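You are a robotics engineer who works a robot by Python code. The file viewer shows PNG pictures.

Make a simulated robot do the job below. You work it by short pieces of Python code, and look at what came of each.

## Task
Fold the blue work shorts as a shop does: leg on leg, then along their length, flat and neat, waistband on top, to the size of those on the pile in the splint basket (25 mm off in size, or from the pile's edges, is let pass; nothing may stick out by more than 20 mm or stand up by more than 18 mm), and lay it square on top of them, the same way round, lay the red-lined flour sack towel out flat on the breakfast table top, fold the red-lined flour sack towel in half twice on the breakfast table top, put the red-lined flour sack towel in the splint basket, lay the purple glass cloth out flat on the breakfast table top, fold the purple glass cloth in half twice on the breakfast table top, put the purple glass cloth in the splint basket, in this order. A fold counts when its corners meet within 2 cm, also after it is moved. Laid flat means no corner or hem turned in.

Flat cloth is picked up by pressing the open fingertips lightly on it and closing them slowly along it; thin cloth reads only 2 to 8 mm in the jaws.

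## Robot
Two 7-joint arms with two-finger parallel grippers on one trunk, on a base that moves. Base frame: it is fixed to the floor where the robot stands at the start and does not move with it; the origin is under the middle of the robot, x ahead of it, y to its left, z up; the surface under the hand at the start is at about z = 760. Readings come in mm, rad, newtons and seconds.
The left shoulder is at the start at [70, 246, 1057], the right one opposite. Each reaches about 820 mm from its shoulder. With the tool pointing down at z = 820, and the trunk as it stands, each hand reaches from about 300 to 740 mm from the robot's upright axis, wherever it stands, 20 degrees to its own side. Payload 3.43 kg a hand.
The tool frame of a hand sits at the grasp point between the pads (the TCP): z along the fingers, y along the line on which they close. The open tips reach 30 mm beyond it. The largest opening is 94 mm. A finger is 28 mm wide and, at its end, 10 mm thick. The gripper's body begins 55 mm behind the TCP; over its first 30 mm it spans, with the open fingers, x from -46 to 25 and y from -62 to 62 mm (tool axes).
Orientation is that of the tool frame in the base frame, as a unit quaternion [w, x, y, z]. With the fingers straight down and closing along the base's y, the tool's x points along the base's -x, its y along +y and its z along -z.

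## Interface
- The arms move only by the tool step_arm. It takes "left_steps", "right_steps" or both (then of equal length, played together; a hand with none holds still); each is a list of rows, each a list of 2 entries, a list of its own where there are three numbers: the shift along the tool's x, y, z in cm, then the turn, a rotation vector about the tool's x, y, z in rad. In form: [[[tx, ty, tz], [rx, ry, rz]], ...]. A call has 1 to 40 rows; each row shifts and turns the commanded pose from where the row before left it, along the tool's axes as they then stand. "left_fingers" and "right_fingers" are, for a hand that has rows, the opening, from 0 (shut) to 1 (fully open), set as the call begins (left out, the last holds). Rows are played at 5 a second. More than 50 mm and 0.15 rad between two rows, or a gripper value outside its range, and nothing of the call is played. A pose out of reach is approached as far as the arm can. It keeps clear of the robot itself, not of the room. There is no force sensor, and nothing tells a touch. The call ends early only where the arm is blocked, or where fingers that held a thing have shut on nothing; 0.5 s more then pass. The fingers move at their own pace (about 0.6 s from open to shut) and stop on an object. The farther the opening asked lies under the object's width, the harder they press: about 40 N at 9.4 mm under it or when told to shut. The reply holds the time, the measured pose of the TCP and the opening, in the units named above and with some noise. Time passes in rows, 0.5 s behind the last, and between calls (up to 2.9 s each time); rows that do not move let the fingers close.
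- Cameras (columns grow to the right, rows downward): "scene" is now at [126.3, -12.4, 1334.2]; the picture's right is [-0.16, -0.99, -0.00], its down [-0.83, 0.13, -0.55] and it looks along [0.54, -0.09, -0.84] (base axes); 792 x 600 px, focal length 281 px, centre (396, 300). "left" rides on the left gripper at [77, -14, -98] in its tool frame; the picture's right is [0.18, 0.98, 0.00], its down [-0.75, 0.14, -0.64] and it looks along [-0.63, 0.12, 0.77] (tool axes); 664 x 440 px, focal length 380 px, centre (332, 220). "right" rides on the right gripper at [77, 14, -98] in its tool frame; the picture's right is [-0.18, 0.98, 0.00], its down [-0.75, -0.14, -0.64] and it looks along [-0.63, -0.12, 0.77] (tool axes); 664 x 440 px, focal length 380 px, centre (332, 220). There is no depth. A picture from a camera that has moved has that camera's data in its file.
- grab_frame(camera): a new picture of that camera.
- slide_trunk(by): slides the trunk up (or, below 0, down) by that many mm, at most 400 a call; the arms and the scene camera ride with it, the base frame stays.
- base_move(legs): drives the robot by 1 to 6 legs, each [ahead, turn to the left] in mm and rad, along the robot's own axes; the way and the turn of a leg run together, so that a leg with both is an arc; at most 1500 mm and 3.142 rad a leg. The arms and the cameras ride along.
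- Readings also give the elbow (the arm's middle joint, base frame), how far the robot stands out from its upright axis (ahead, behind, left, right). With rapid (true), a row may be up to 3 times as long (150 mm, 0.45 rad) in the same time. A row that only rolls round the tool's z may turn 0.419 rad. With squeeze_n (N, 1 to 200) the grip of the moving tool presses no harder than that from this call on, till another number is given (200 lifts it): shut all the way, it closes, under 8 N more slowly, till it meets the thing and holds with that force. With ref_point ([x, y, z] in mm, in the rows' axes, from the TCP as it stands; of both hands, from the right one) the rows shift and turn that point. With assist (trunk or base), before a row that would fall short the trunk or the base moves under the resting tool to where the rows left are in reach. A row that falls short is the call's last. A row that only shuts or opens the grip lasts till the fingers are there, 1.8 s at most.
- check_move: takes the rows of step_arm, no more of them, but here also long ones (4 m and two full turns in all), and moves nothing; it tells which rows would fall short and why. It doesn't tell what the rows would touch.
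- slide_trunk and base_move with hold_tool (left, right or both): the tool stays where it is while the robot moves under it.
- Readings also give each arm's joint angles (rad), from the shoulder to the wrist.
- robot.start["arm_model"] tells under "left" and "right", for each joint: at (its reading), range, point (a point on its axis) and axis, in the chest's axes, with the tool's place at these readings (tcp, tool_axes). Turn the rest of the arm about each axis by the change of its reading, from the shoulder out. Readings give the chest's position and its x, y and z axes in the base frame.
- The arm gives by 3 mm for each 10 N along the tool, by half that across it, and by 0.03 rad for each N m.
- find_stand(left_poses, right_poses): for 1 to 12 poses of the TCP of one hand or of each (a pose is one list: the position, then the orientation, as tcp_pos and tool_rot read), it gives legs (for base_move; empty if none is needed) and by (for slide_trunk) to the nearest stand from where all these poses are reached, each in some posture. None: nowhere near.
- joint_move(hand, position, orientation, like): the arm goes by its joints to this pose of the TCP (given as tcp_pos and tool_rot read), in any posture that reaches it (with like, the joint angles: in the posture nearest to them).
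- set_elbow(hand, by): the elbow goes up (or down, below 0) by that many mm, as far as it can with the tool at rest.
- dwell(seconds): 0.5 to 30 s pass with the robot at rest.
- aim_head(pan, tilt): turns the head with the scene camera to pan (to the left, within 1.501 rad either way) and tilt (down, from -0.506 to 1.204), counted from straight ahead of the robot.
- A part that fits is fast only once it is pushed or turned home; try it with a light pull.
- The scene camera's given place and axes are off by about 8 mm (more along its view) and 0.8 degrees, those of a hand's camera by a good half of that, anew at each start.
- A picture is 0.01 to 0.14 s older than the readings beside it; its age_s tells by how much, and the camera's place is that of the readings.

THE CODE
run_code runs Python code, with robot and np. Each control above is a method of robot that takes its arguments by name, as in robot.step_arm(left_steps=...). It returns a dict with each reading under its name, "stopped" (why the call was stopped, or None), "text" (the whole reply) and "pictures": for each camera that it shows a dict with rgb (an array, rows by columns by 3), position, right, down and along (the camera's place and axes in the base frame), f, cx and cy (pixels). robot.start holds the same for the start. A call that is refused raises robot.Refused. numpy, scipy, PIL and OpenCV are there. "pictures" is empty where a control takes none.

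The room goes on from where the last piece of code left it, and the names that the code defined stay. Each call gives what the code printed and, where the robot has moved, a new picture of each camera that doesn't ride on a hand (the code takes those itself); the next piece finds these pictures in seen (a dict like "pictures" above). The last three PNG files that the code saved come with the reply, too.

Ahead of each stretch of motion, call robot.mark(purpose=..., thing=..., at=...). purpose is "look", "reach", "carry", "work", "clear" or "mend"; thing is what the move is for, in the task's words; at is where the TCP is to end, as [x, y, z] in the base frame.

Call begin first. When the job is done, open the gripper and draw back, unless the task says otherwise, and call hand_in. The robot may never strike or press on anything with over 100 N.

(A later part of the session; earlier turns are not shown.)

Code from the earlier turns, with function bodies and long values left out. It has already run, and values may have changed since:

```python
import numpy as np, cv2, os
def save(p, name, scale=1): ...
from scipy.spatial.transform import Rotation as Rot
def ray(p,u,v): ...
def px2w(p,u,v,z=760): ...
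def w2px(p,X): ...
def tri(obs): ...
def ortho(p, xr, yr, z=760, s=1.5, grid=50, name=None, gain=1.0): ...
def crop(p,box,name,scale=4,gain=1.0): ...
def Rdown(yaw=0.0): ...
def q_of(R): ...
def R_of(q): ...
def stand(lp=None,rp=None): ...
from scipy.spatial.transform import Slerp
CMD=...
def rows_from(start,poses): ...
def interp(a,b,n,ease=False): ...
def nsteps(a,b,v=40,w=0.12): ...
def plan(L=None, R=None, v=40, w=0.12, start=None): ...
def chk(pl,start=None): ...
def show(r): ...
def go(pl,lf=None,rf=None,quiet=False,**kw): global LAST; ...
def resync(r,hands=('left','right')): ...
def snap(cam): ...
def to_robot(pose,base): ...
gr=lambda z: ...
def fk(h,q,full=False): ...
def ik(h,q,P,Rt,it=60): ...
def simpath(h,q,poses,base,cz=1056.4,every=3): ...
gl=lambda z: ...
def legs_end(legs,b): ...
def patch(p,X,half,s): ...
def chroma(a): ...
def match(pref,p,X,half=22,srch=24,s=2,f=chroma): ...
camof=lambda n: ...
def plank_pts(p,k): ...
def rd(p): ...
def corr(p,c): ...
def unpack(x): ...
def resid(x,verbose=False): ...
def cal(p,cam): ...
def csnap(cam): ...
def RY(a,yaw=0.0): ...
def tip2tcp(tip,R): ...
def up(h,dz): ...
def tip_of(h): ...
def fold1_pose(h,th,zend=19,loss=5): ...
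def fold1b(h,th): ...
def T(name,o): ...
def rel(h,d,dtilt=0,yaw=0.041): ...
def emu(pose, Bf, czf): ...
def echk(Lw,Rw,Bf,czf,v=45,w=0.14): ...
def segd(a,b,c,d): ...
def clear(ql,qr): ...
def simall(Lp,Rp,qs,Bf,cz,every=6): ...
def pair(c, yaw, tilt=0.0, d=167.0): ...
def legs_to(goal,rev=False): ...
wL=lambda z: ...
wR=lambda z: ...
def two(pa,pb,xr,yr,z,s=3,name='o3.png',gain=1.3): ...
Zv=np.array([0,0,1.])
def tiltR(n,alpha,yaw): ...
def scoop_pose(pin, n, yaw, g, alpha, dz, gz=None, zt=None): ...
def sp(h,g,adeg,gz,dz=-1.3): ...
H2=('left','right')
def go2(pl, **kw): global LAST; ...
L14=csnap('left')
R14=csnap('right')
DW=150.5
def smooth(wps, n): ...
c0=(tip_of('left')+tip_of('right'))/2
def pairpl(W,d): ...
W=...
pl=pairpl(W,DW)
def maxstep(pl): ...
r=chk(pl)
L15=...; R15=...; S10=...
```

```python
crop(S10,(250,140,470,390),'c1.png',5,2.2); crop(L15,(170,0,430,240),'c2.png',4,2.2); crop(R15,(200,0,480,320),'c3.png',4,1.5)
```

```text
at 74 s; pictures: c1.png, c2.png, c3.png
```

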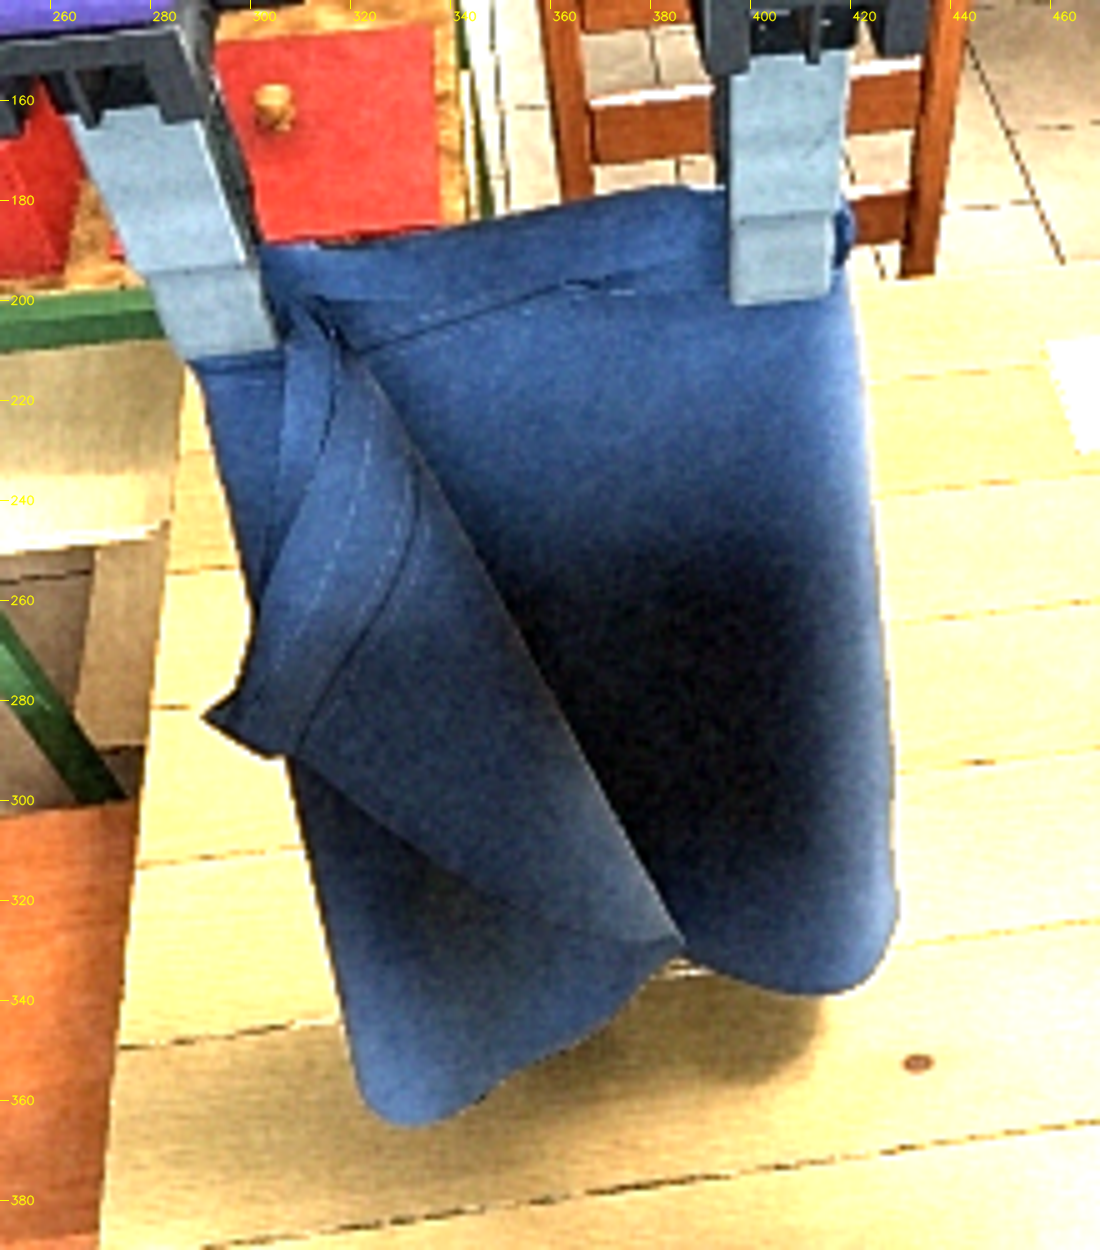

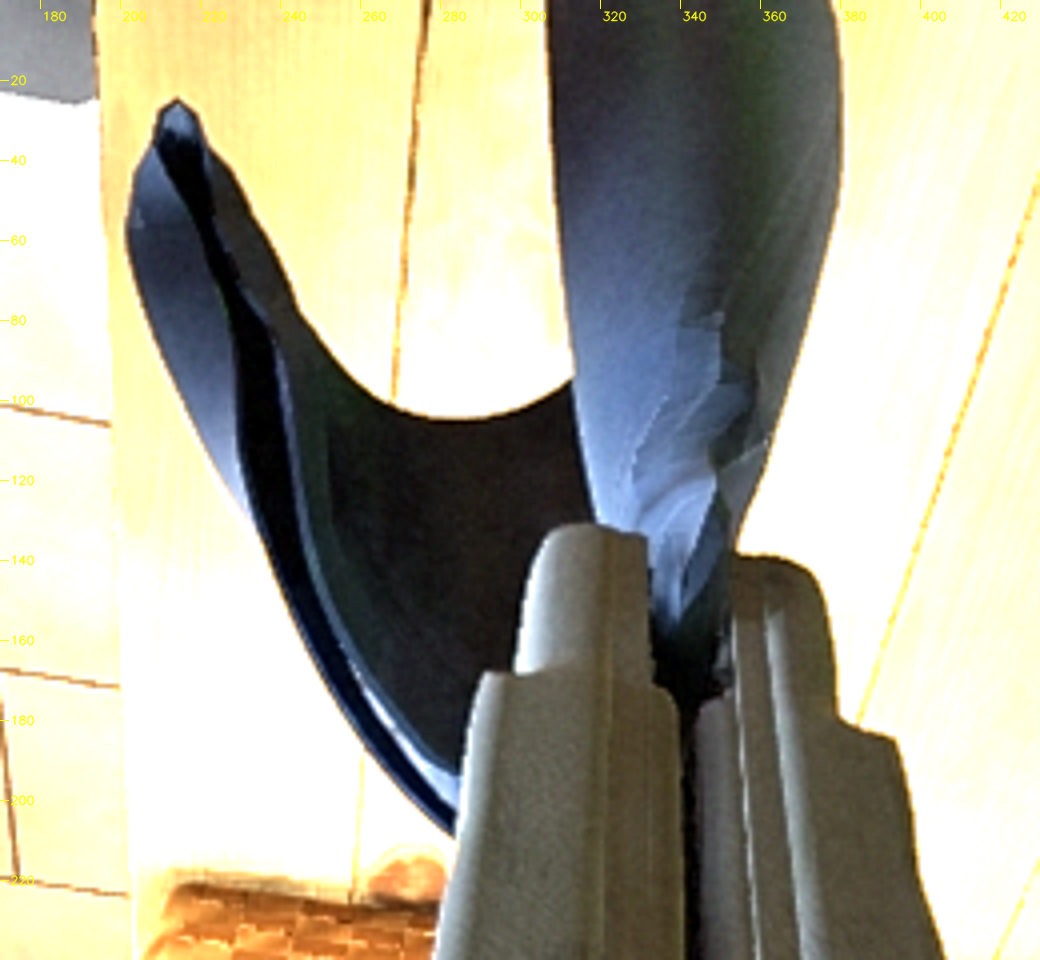

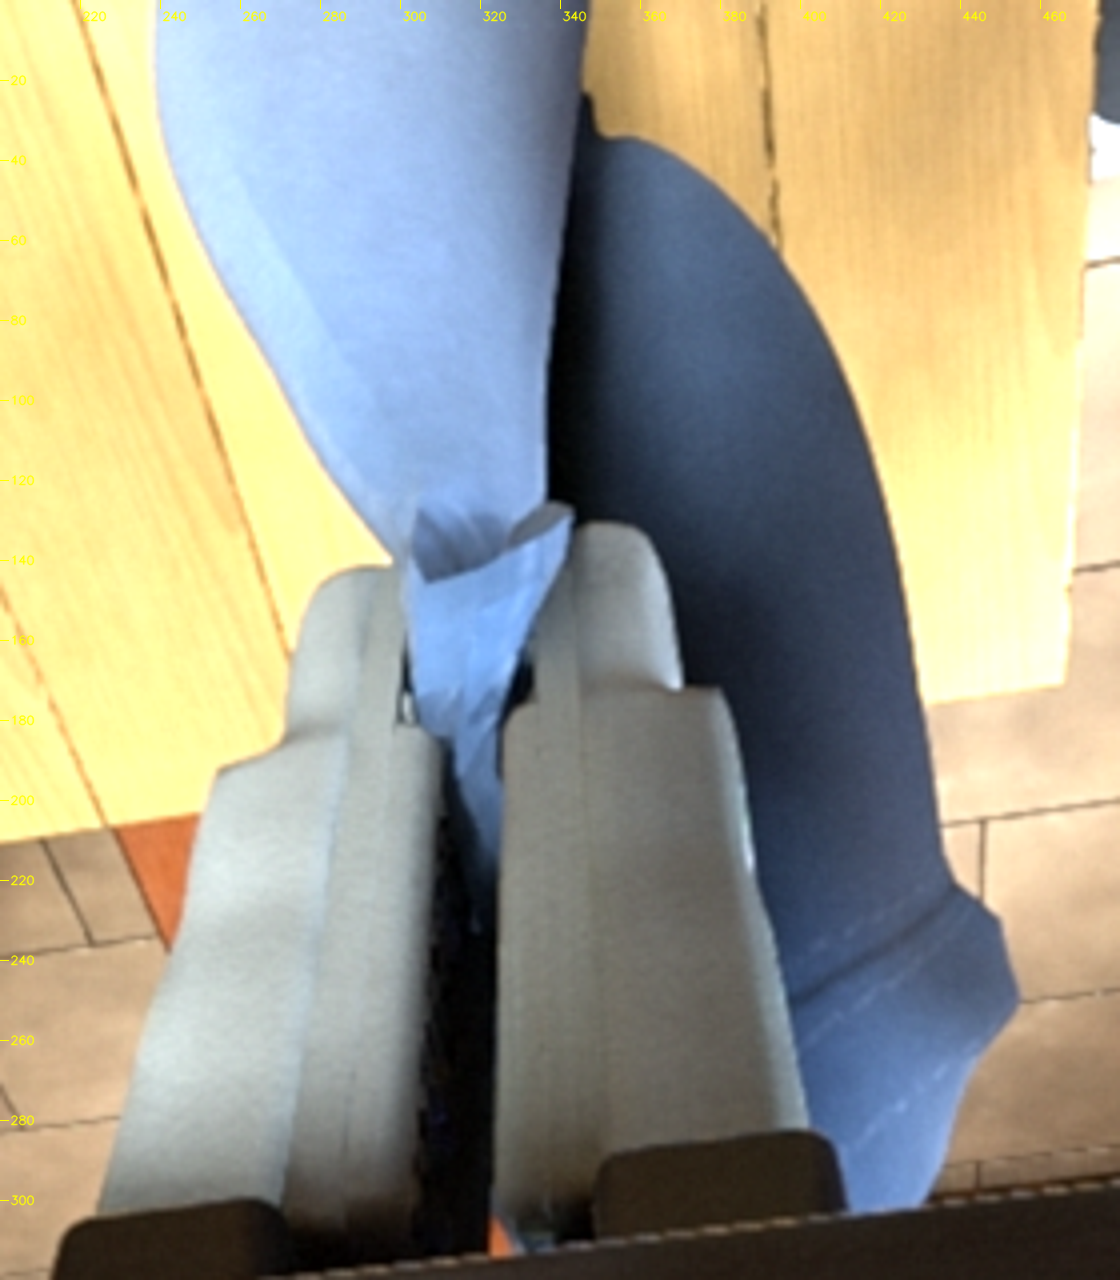

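```python
T('B top corner',[(S10,290,283.3),(L15,214,25),(R15,454.5,250)])
T('B top corner',[(S10,290,283.3),(L15,214,25)])
T('B lower corner',[(S10,307,291),(R15,438,221)])
T('B lower corner',[(S10,307,291),(R15,438,221),(L15,224,41)])
print(tip_of('left'),tip_of('right'))
print(S10['position'])
for z in (860,880,900): print(z,'inseam hem',px2w(S10,330,365,z),'B hem outer',px2w(S10,386,330,z),'A hem',px2w(S10,420,337,z))
```

```text
B top corner [ 403.8  117.6 1199. ] [15.9  2.4 14.6]
B top corner [ 405.   123.7 1215.4] [4.4 4.4]
B lower corner [ 411.9  106.8 1167. ] [11.2 11.2]
B lower corner [ 408.3  102.4 1173.6] [12.6 11.2  4.5]
[ 475.48770851  100.11459063 1295.        ] [ 484.51229149  -50.11459063 1295.        ]
[ 144.54409109   -8.80923987 1547.50129075]
860 inseam hem [406.64004452 141.62524909 860.        ] B hem outer [491.93581569  -7.35179028 860.        ] A hem [462.34683598 -96.83487281 860.        ]
880 inseam hem [399.01544928 137.24898126 880.        ] B hem outer [481.82989358  -7.39418874 880.        ] A hem [453.10168258 -94.27413193 880.        ]
900 inseam hem [391.39085404 132.87271344 900.        ] B hem outer [471.72397147  -7.43658719 900.        ] A hem [443.85652918 -91.71339105 900.        ]
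at 74 s; pictures: none, as the robot has not moved
```

```python
def RX(a,yaw=0.0): return Rot.from_rotvec(a*np.array([np.cos(yaw),np.sin(yaw),0]))
tR=tip_of('right'); e=np.array([-np.sin(0.06),np.cos(0.06),0])
def lpose(a,out=0):
    R=RX(-a,0.06)*Rdown(0.06+1.5*np.pi)
    return tip2tcp(tR+148*(np.cos(a)*e-np.sin(a)*Zv)-out*R.apply([0,0,1.]),R)
print(lpose(0.9)[1].apply([0,0,1]))
pa={'left':[lpose(a) for a in 0.9*np.array([0.05,0.15,0.28,0.42,0.56,0.7,0.83,0.94,1])]}
print(maxstep(pa)); r=chk({'left':pa['left']+[lpose(0.9,40),lpose(0.9,80)]})
if 'every row' in r['text']:
    robot.mark(purpose='mend',thing='blue work shorts',at=list(map(float,lpose(0.9,80)[0])))
    go2(pa)
    go2({'left':[lpose(0.9,o) for o in (0,0,15,40,65,80,80,80)]},lf=0.8)
    S11=csnap('scene'); L16=csnap('left'); R16=csnap('right'); save(L16,'L.png',1.2); save(R16,'R.png',1.2); crop(S11,(230,140,490,400),'c1.png',4,2.0)
```

```text
[ 0.04697142 -0.78191734 -0.62160997]
{'left': (np.float64(19.0), np.float64(0.126))}
every row is in reach
t 80.4 stopped None base [27.1, 3.6, 0.063] chest z 1255
 left [ 477.9   65.4 1203. ] err [0.3 0.2 5.3] rot err 0.014 w 6.1 j [1.63 0.92 1.69 1.97 1.88 1.09 2.19] elbow [264.0, 478.0, 1271.0]
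 right [ 484.   -48.3 1321.2] err [-0.5  1.8 -3.8] rot err 0.010 w 7.8 j [ 2.07  0.48  1.68  1.53 -0.15 -2.47  0.56] elbow [352.0, -331.0, 1387.0]
t 83.0 stopped None base [27.1, 3.6, 0.063] chest z 1255
 left [ 474.2  129.4 1249.3] err [0.4 1.7 1.9] rot err 0.005 w 74.8 j [1.72 1.06 1.73 1.94 1.96 1.3  2.04] elbow [229.0, 501.0, 1284.0]
 right [ 484.1  -50.3 1324.4] err [-0.4 -0.2 -0.6] rot err 0.004 w 5.8 j [ 2.08  0.48  1.68  1.53 -0.15 -2.48  0.56] elbow [351.0, -332.0, 1389.0]
at 85 s; pictures: scene, L.png, R.png, c1.png
```

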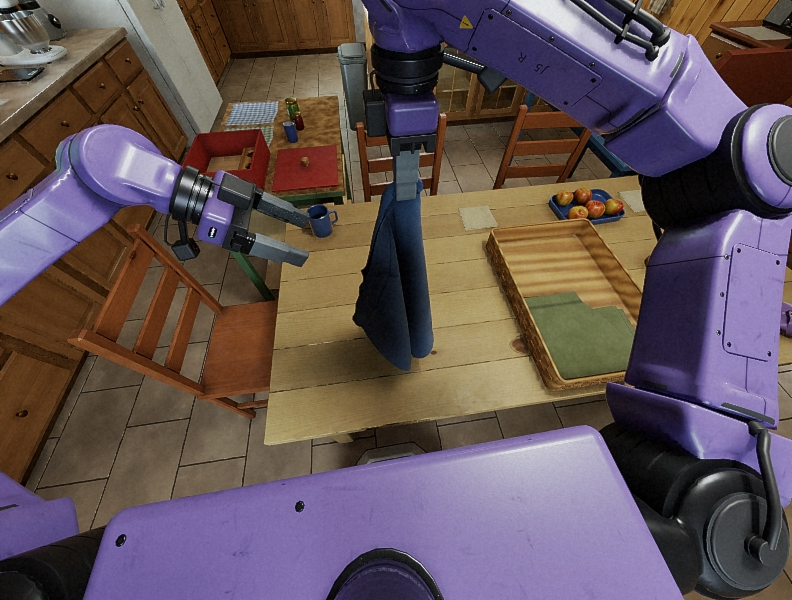

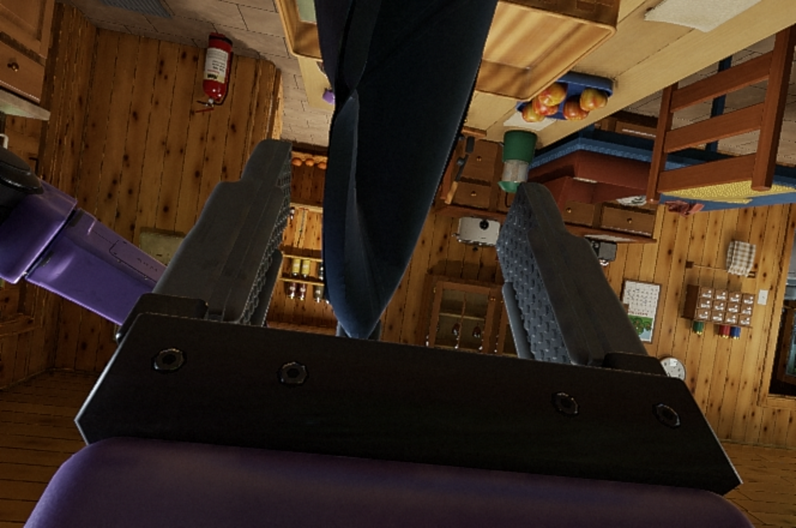

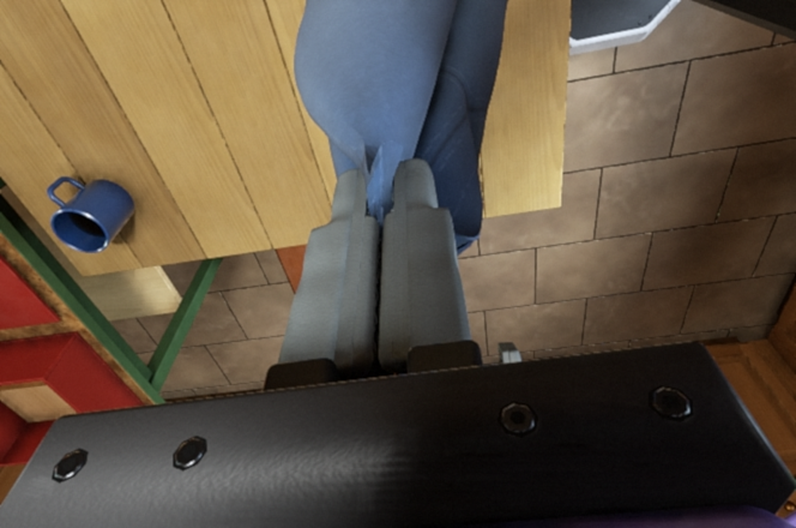

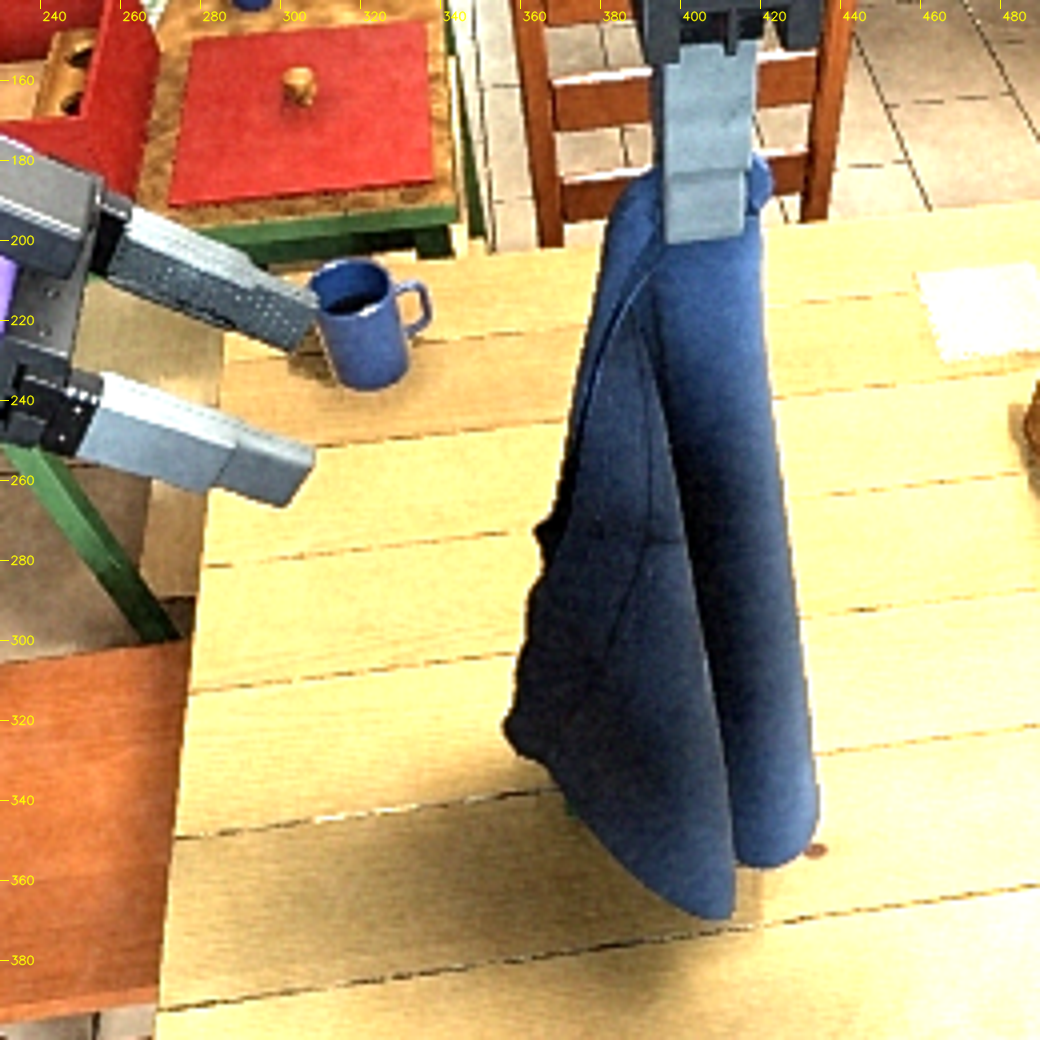

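```python
S11=csnap('scene'); R16=csnap('right')
crop(R16,(300,0,460,240),'c2.png',5,1.5); crop(S11,(340,250,440,380),'c1.png',9,3.0)
X=T('B corner',[(S11,355.5,322),(R16,398,201)])
```

```text
B corner [ 416.1   70.1 1113.9] [36.8 36.8]
at 87 s; pictures: c2.png, c1.png
```

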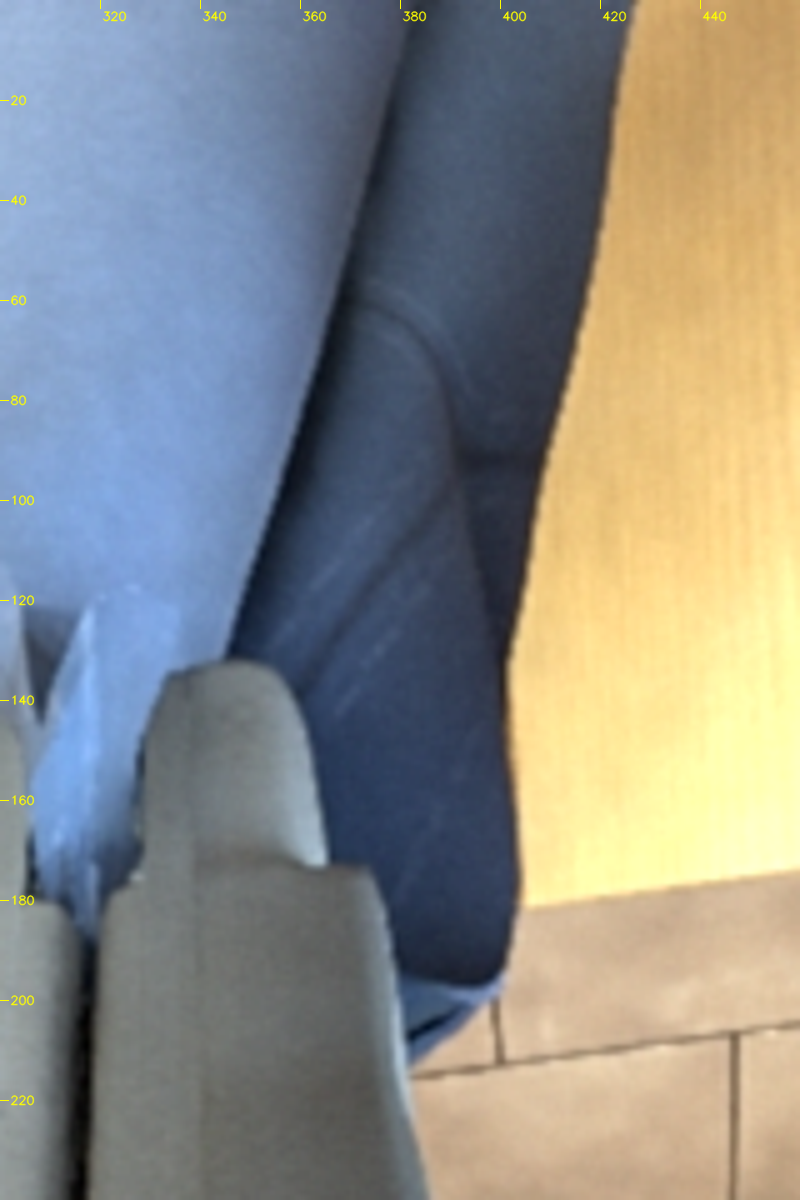

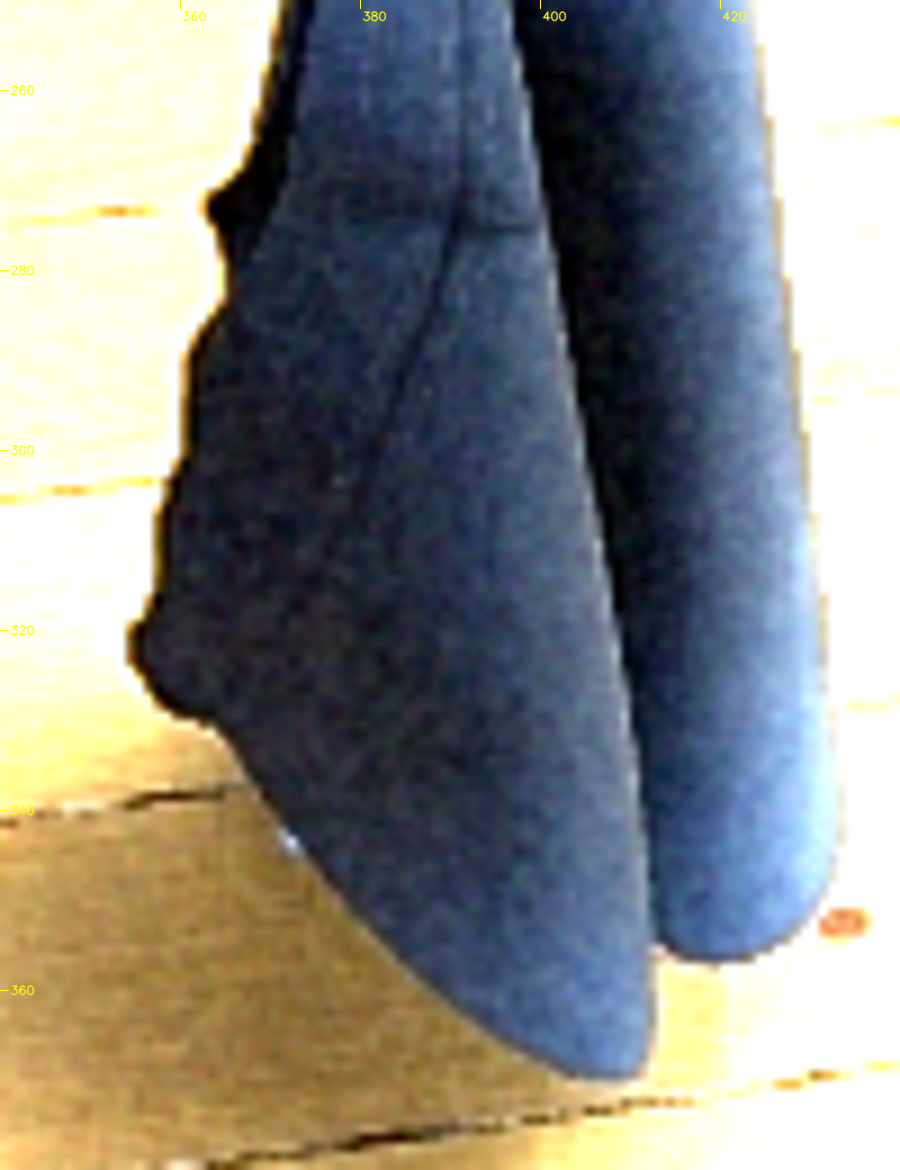

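```python
for z in (1000,970,950,930,910):
    X=px2w(S11,355.5,322,z); print(z,np.round(X),round(np.linalg.norm(X-tR)))
RLh=RX(-1.35,0.06)*Rdown(0.06+1.5*np.pi)
pl=plan([tip2tcp([480,175,1100],RX(-1.15,0.06)*Rdown(0.06+1.5*np.pi)),tip2tcp([480,170,985],RLh)],v=35)
r=chk(pl)
if 'every row' in r['text']:
    go2(pl)
    S12=csnap('scene'); L17=csnap('left'); crop(L17,(0,0,664,330),'L.png',2,2.0); crop(S12,(230,180,490,400),'c1.png',4,2.5)
```

```text
1000 [ 447.   58. 1000.] 316
970 [464.  62. 970.] 344
950 [475.  64. 950.] 364
930 [486.  67. 930.] 383
910 [497.  69. 910.] 403
every row is in reach
t 89.0 stopped None base [27.1, 3.6, 0.063] chest z 1254
 left [478.1 199.8 992.4] err [-0.1  0.6  0.8] rot err 0.006 w 74.8 j [1.   1.13 1.65 1.66 2.56 1.13 0.91] elbow [191.0, 511.0, 1176.0]
 right [ 483.9  -50.4 1324.5] err [-0.6 -0.3 -0.5] rot err 0.006 w 5.8 j [ 2.08  0.48  1.68  1.53 -0.15 -2.48  0.56] elbow [350.0, -332.0, 1389.0]
at 90 s; pictures: scene, L.png, c1.png
```

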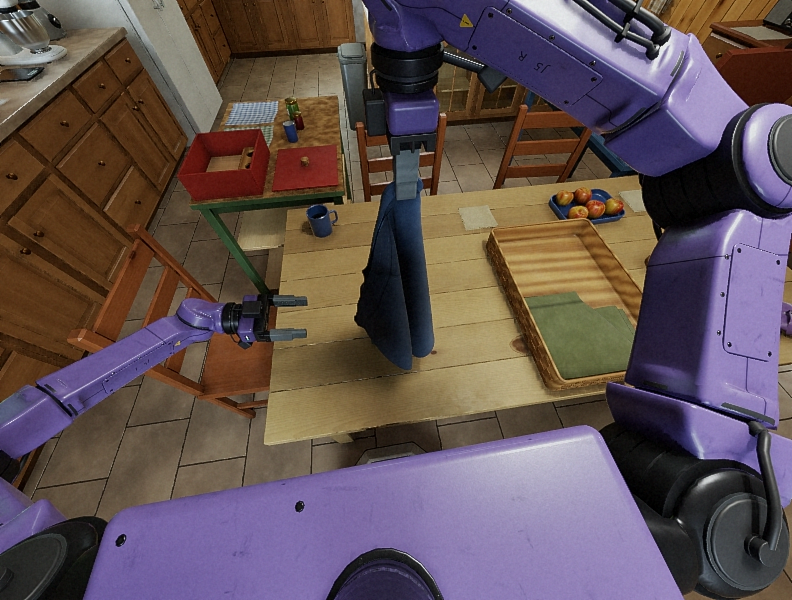

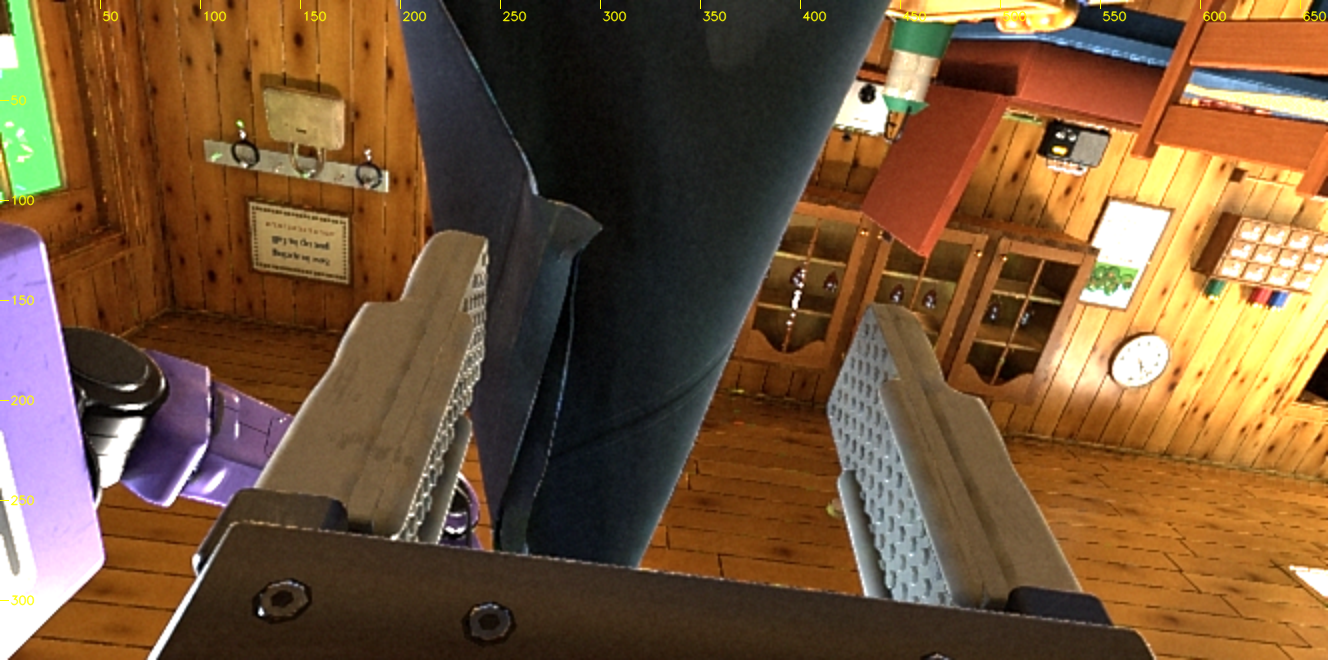

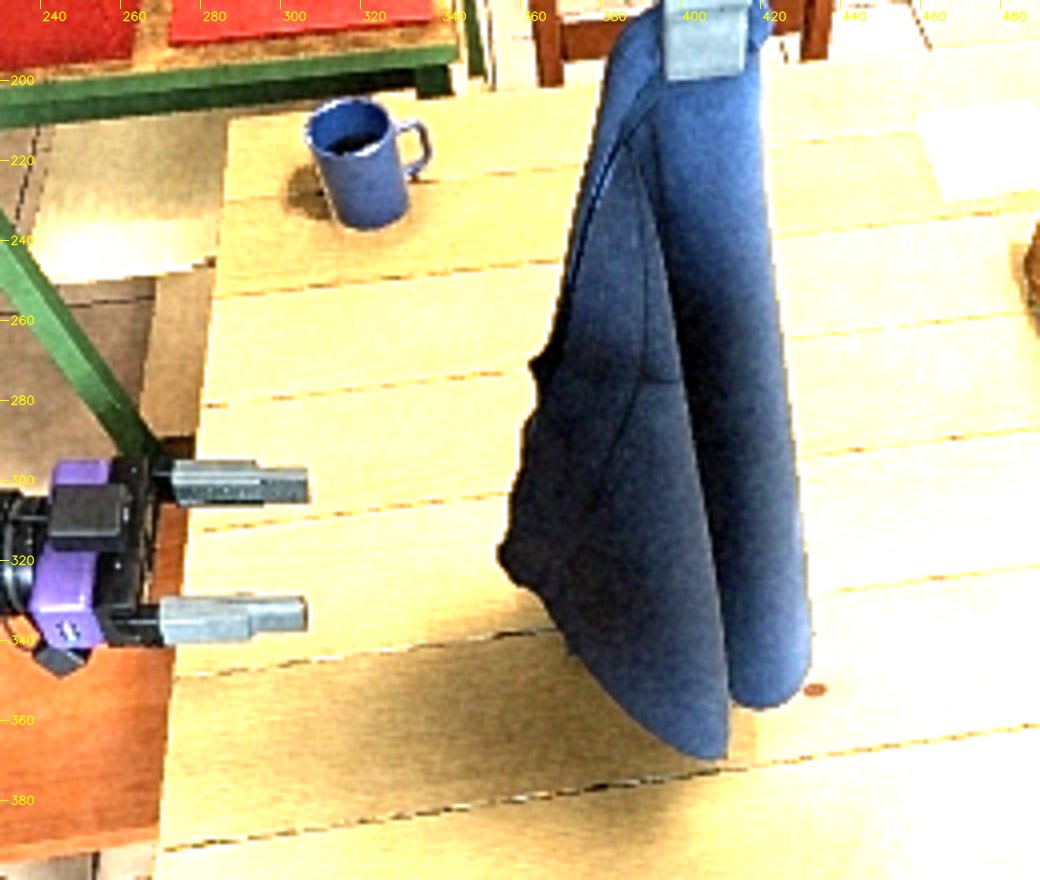

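```python
crop(L17,(190,0,380,290),'L.png',4,3.0); crop(S12,(345,290,395,350),'c1.png',14,3.5)
Xc=T('corner',[(S12,354.5,317.5),(L17,300,114)])
Xs=T('side seam / waistband',[(S12,364,328),(L17,268,97)])
print(np.linalg.norm(Xc-tR))
for (u,v) in ((285,150),(284,200),(272,235),(263,270)):
    # nearest point to the line from the corner to the right fingertips
    d=ray(L17,u,v); o=L17['position']; best=None
    for t in np.arange(100,500,2.):
        X=o+t*d; uv=w2px(S12,X)[0]
        edge=np.interp(uv[1],[200,250,282,290,317],[381,371,365,361,357])
        if best is None or abs(uv[0]-edge)<best[0]: best=(abs(uv[0]-edge),X,uv)
    print(np.round(best[1]),np.round(best[2]))
```

```text
corner [466.2  62.  990.4] [1.9 1.9]
side seam / waistband [442.   41.6 986.1] [4. 4.]
325.1043837604665
[ 462.   50. 1021.] [358. 311.]
[ 466.   40. 1065.] [360. 298.]
[ 460.   34. 1102.] [361. 290.]
[ 456.   20. 1149.] [366. 276.]
at 90 s; pictures: L.png, c1.png
```

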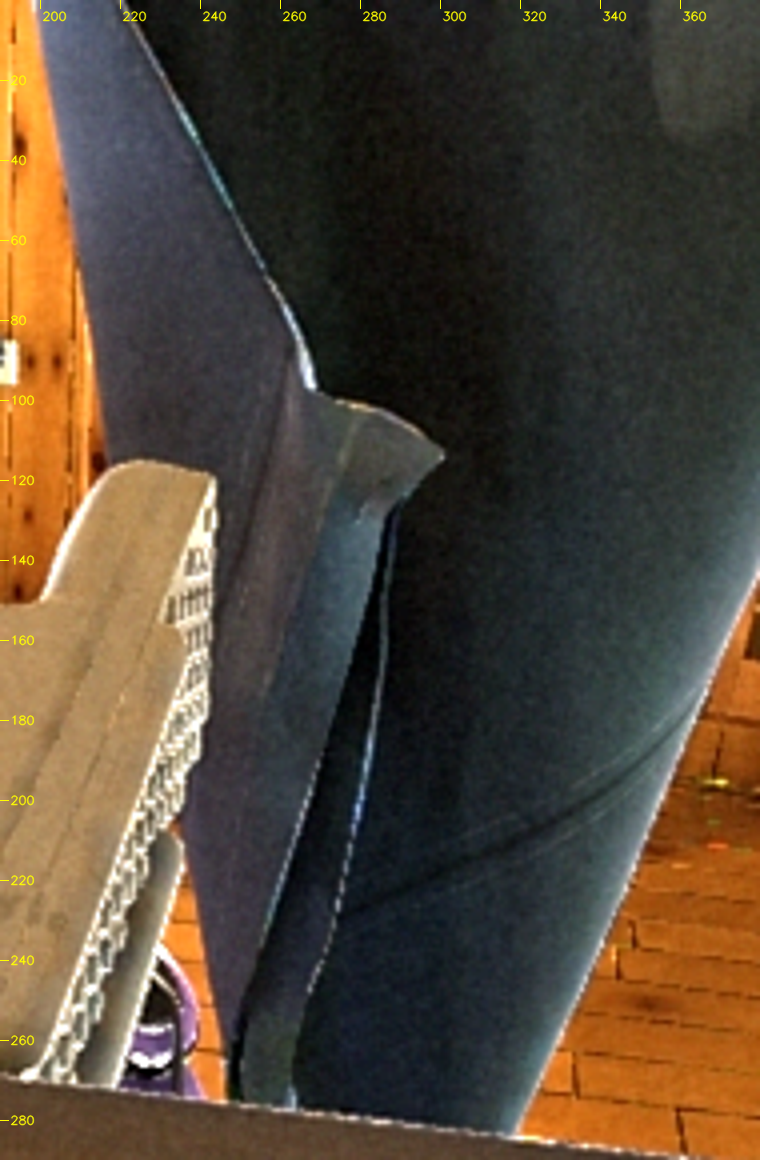

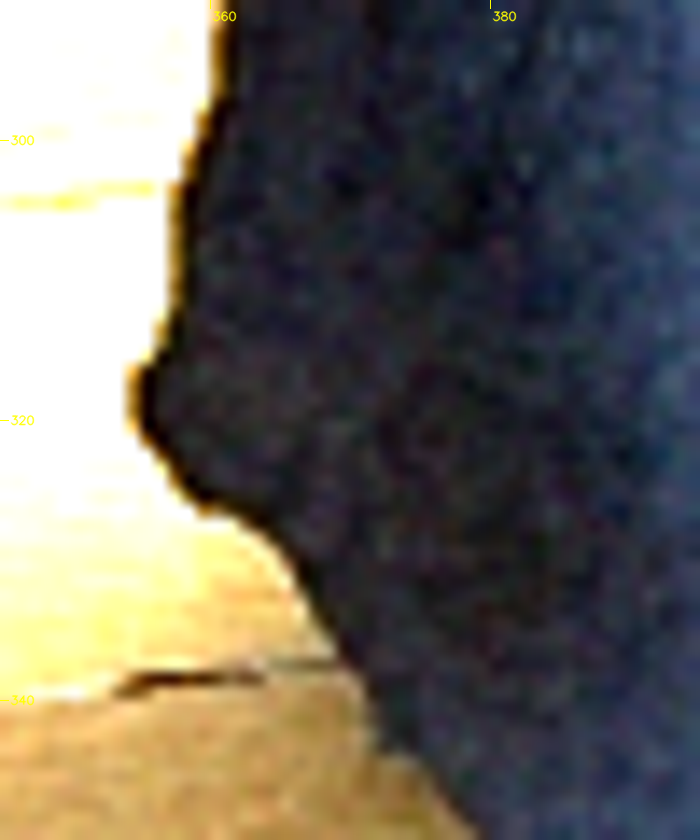

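```python
RG=Rot.from_euler('z',-0.42)*RX(-1.3,0.06)*Rdown(0.06+1.5*np.pi); dz_=RG.apply([0,0,1.]); print(dz_)
tg=np.array([443,23,1001.])
pl=plan([tip2tcp(tg-70*dz_,RG),tip2tcp(tg,RG)],v=[25,18],w=0.1)
r=chk(pl)
if 'every row' in r['text']:
    go2(pl,lf=0.66)
    S13=csnap('scene'); L18=csnap('left'); crop(L18,(100,0,564,330),'L.png',2,2.5); crop(S13,(290,260,450,390),'c1.png',6,2.5)
```

```text
[-0.33943672 -0.90179105 -0.26749883]
every row is in reach
t 92.2 stopped None base [27.1, 3.6, 0.063] chest z 1254
 left [ 453.    50.5 1010.9] err [-0.2  0.4  1.9] rot err 0.009 w 61.9 j [1.15 0.74 1.58 1.59 2.31 1.25 1.07] elbow [282.0, 439.0, 1159.0]
 right [ 484.1  -50.3 1324.4] err [-0.4 -0.2 -0.6] rot err 0.006 w 5.8 j [ 2.08  0.48  1.68  1.53 -0.15 -2.48  0.56] elbow [350.0, -332.0, 1389.0]
at 93 s; pictures: scene, L.png, c1.png
```

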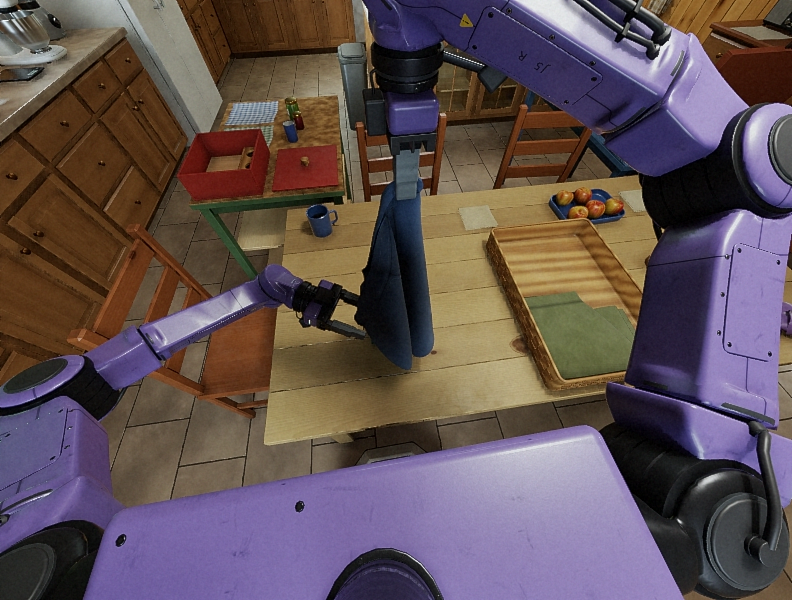

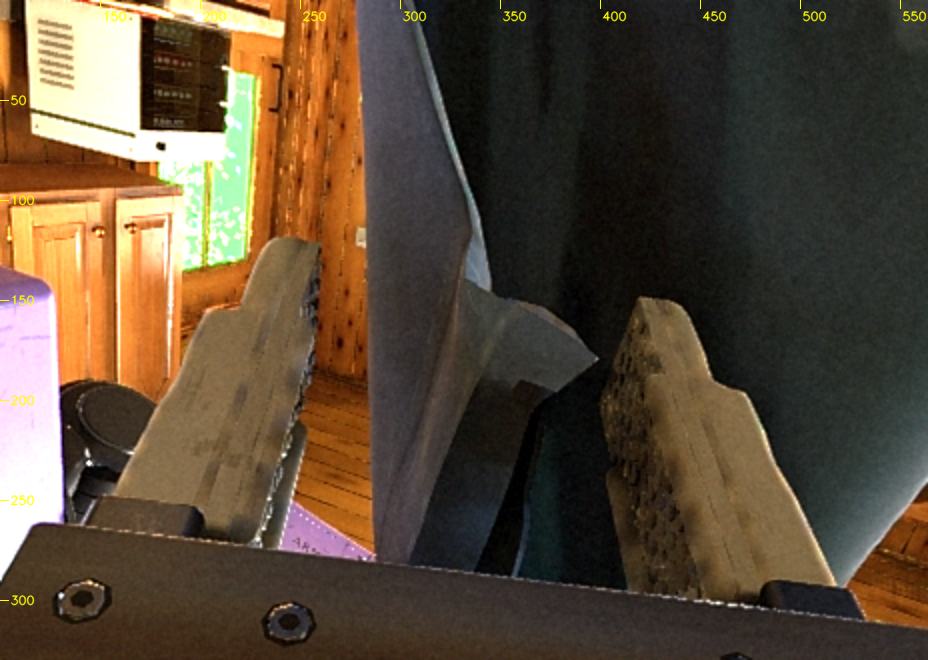

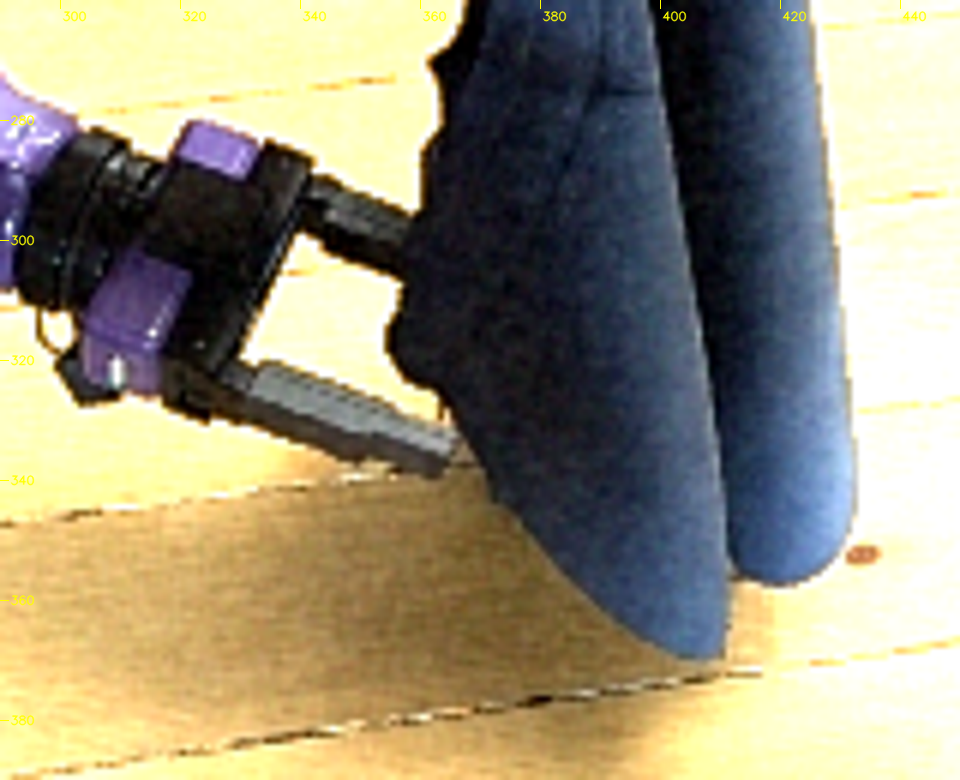

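```python
Xc=T('corner',[(S13,354.5,317),(L18,398,179)]); Xs=T('seam',[(S13,364,326),(L18,345,146)])
for X in (Xc,Xs): print('in tool',np.round(CMD['left'][1].inv().apply(X-CMD['left'][0])))
d=CMD['left'][1].apply([-4,0,0]); 
go2({'left':[(CMD['left'][0]+d,CMD['left'][1])]*5},lf=0,squeeze_n=30)
S13=csnap('scene'); L18=csnap('left'); crop(L18,(100,0,564,330),'L.png',2,2.5)
```

```text
corner [468.7  61.9 989.1] [2.4 2.4]
seam [445.   40.4 988.4] [3.4 3.4]
in tool [ 24.  10. -11.]
in tool [17. -4. 17.]
t 94.5 stopped None base [27.1, 3.6, 0.063] chest z 1254
 left [ 452.8   50.5 1015.2] err [-0.   1.4  2.3] rot err 0.004 w 16.0 j [1.16 0.75 1.58 1.6  2.31 1.24 1.08] elbow [282.0, 441.0, 1161.0]
 right [ 484.1  -50.4 1324.4] err [-0.4 -0.3 -0.6] rot err 0.004 w 5.8 j [ 2.08  0.48  1.68  1.53 -0.15 -2.48  0.56] elbow [350.0, -332.0, 1389.0]
at 95 s; pictures: scene, L.png
```

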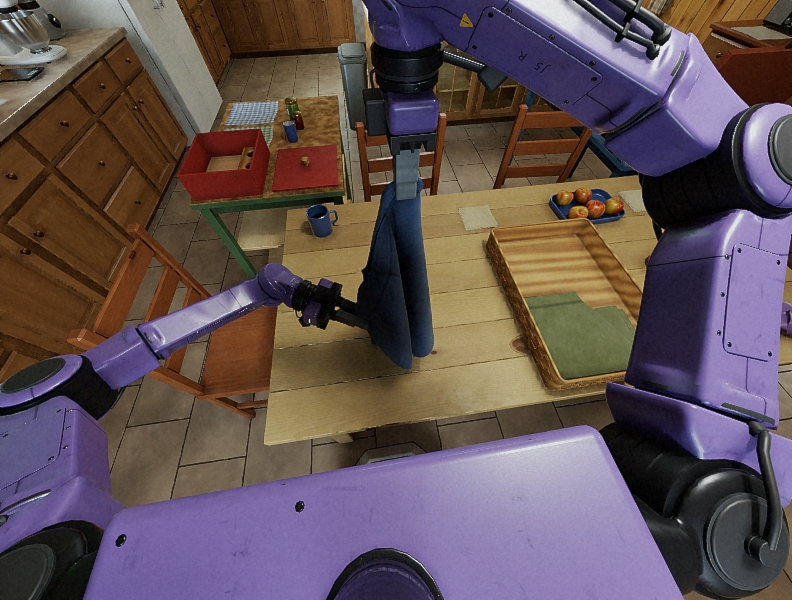

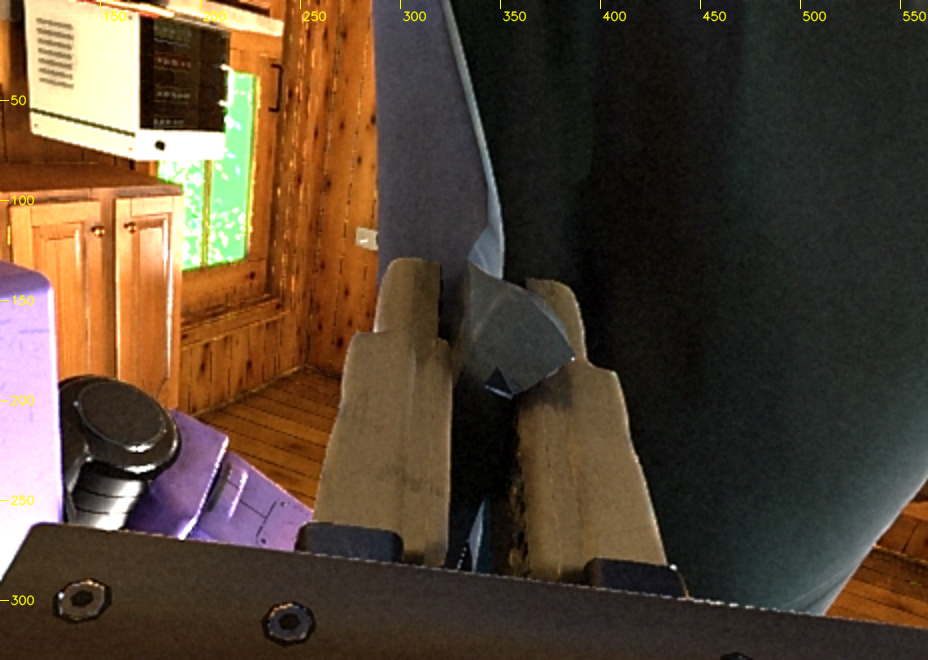

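```python
tl,tr=tip_of('left'),tip_of('right')
endL,endR=pair([560,-50,1260],0.05,-0.15,d=322)
eL=endL[0]+endL[1].apply([0,0,30.]); eR=endR[0]+endR[1].apply([0,0,30.])
v0=tl-tr; v1=eL-eR; n=18; pl={'left':[],'right':[]}
slL=Slerp([0,1],Rot.concatenate([CMD['left'][1],endL[1]])); slR=Slerp([0,1],Rot.concatenate([CMD['right'][1],endR[1]]))
for s in np.linspace(0,1,n+1)[1:]:
    s=0.5*s+0.5*(0.5-0.5*np.cos(np.pi*s))
    v=v0*(1-s)+v1*s; v*=((1-s)*np.linalg.norm(v0)+s*np.linalg.norm(v1)-35*np.sin(np.pi*s))/np.linalg.norm(v)
    a=tr*(1-s)+eR*s
    pl['right'].append(tip2tcp(a,slR(s))); pl['left'].append(tip2tcp(a+v,slL(s)))
print(maxstep(pl)); r=chk(pl)
if 'every row' in r['text']:
    r=go2({h:[CMD[h]]*2+pl[h] for h in pl},lf=0,rf=0,squeeze_n=35)
    S14=csnap('scene'); L19=csnap('left'); R19=csnap('right'); save(L19,'L.png',1.2); save(R19,'R.png',1.2); crop(S14,(200,120,540,400),'c1.png',3,1.8)
```

```text
{'left': (np.float64(24.6), np.float64(0.099)), 'right': (np.float64(13.0), np.float64(0.011))}
every row is in reach
t 99.7 stopped None base [27.1, 3.6, 0.063] chest z 1254
 left [ 548.   112.3 1291.1] err [0.5 1.7 1.4] rot err 0.003 w 7.5 j [2.29 0.39 1.24 1.41 1.48 1.92 1.87] elbow [290.0, 350.0, 1431.0]
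 right [ 562.8 -210.6 1289.5] err [-0.8  0.4 -0.2] rot err 0.004 w 5.8 j [ 1.9   0.85  1.77  1.59 -0.49 -2.45  0.16] elbow [320.0, -425.0, 1329.0]
at 102 s; pictures: scene, L.png, R.png, c1.png
```

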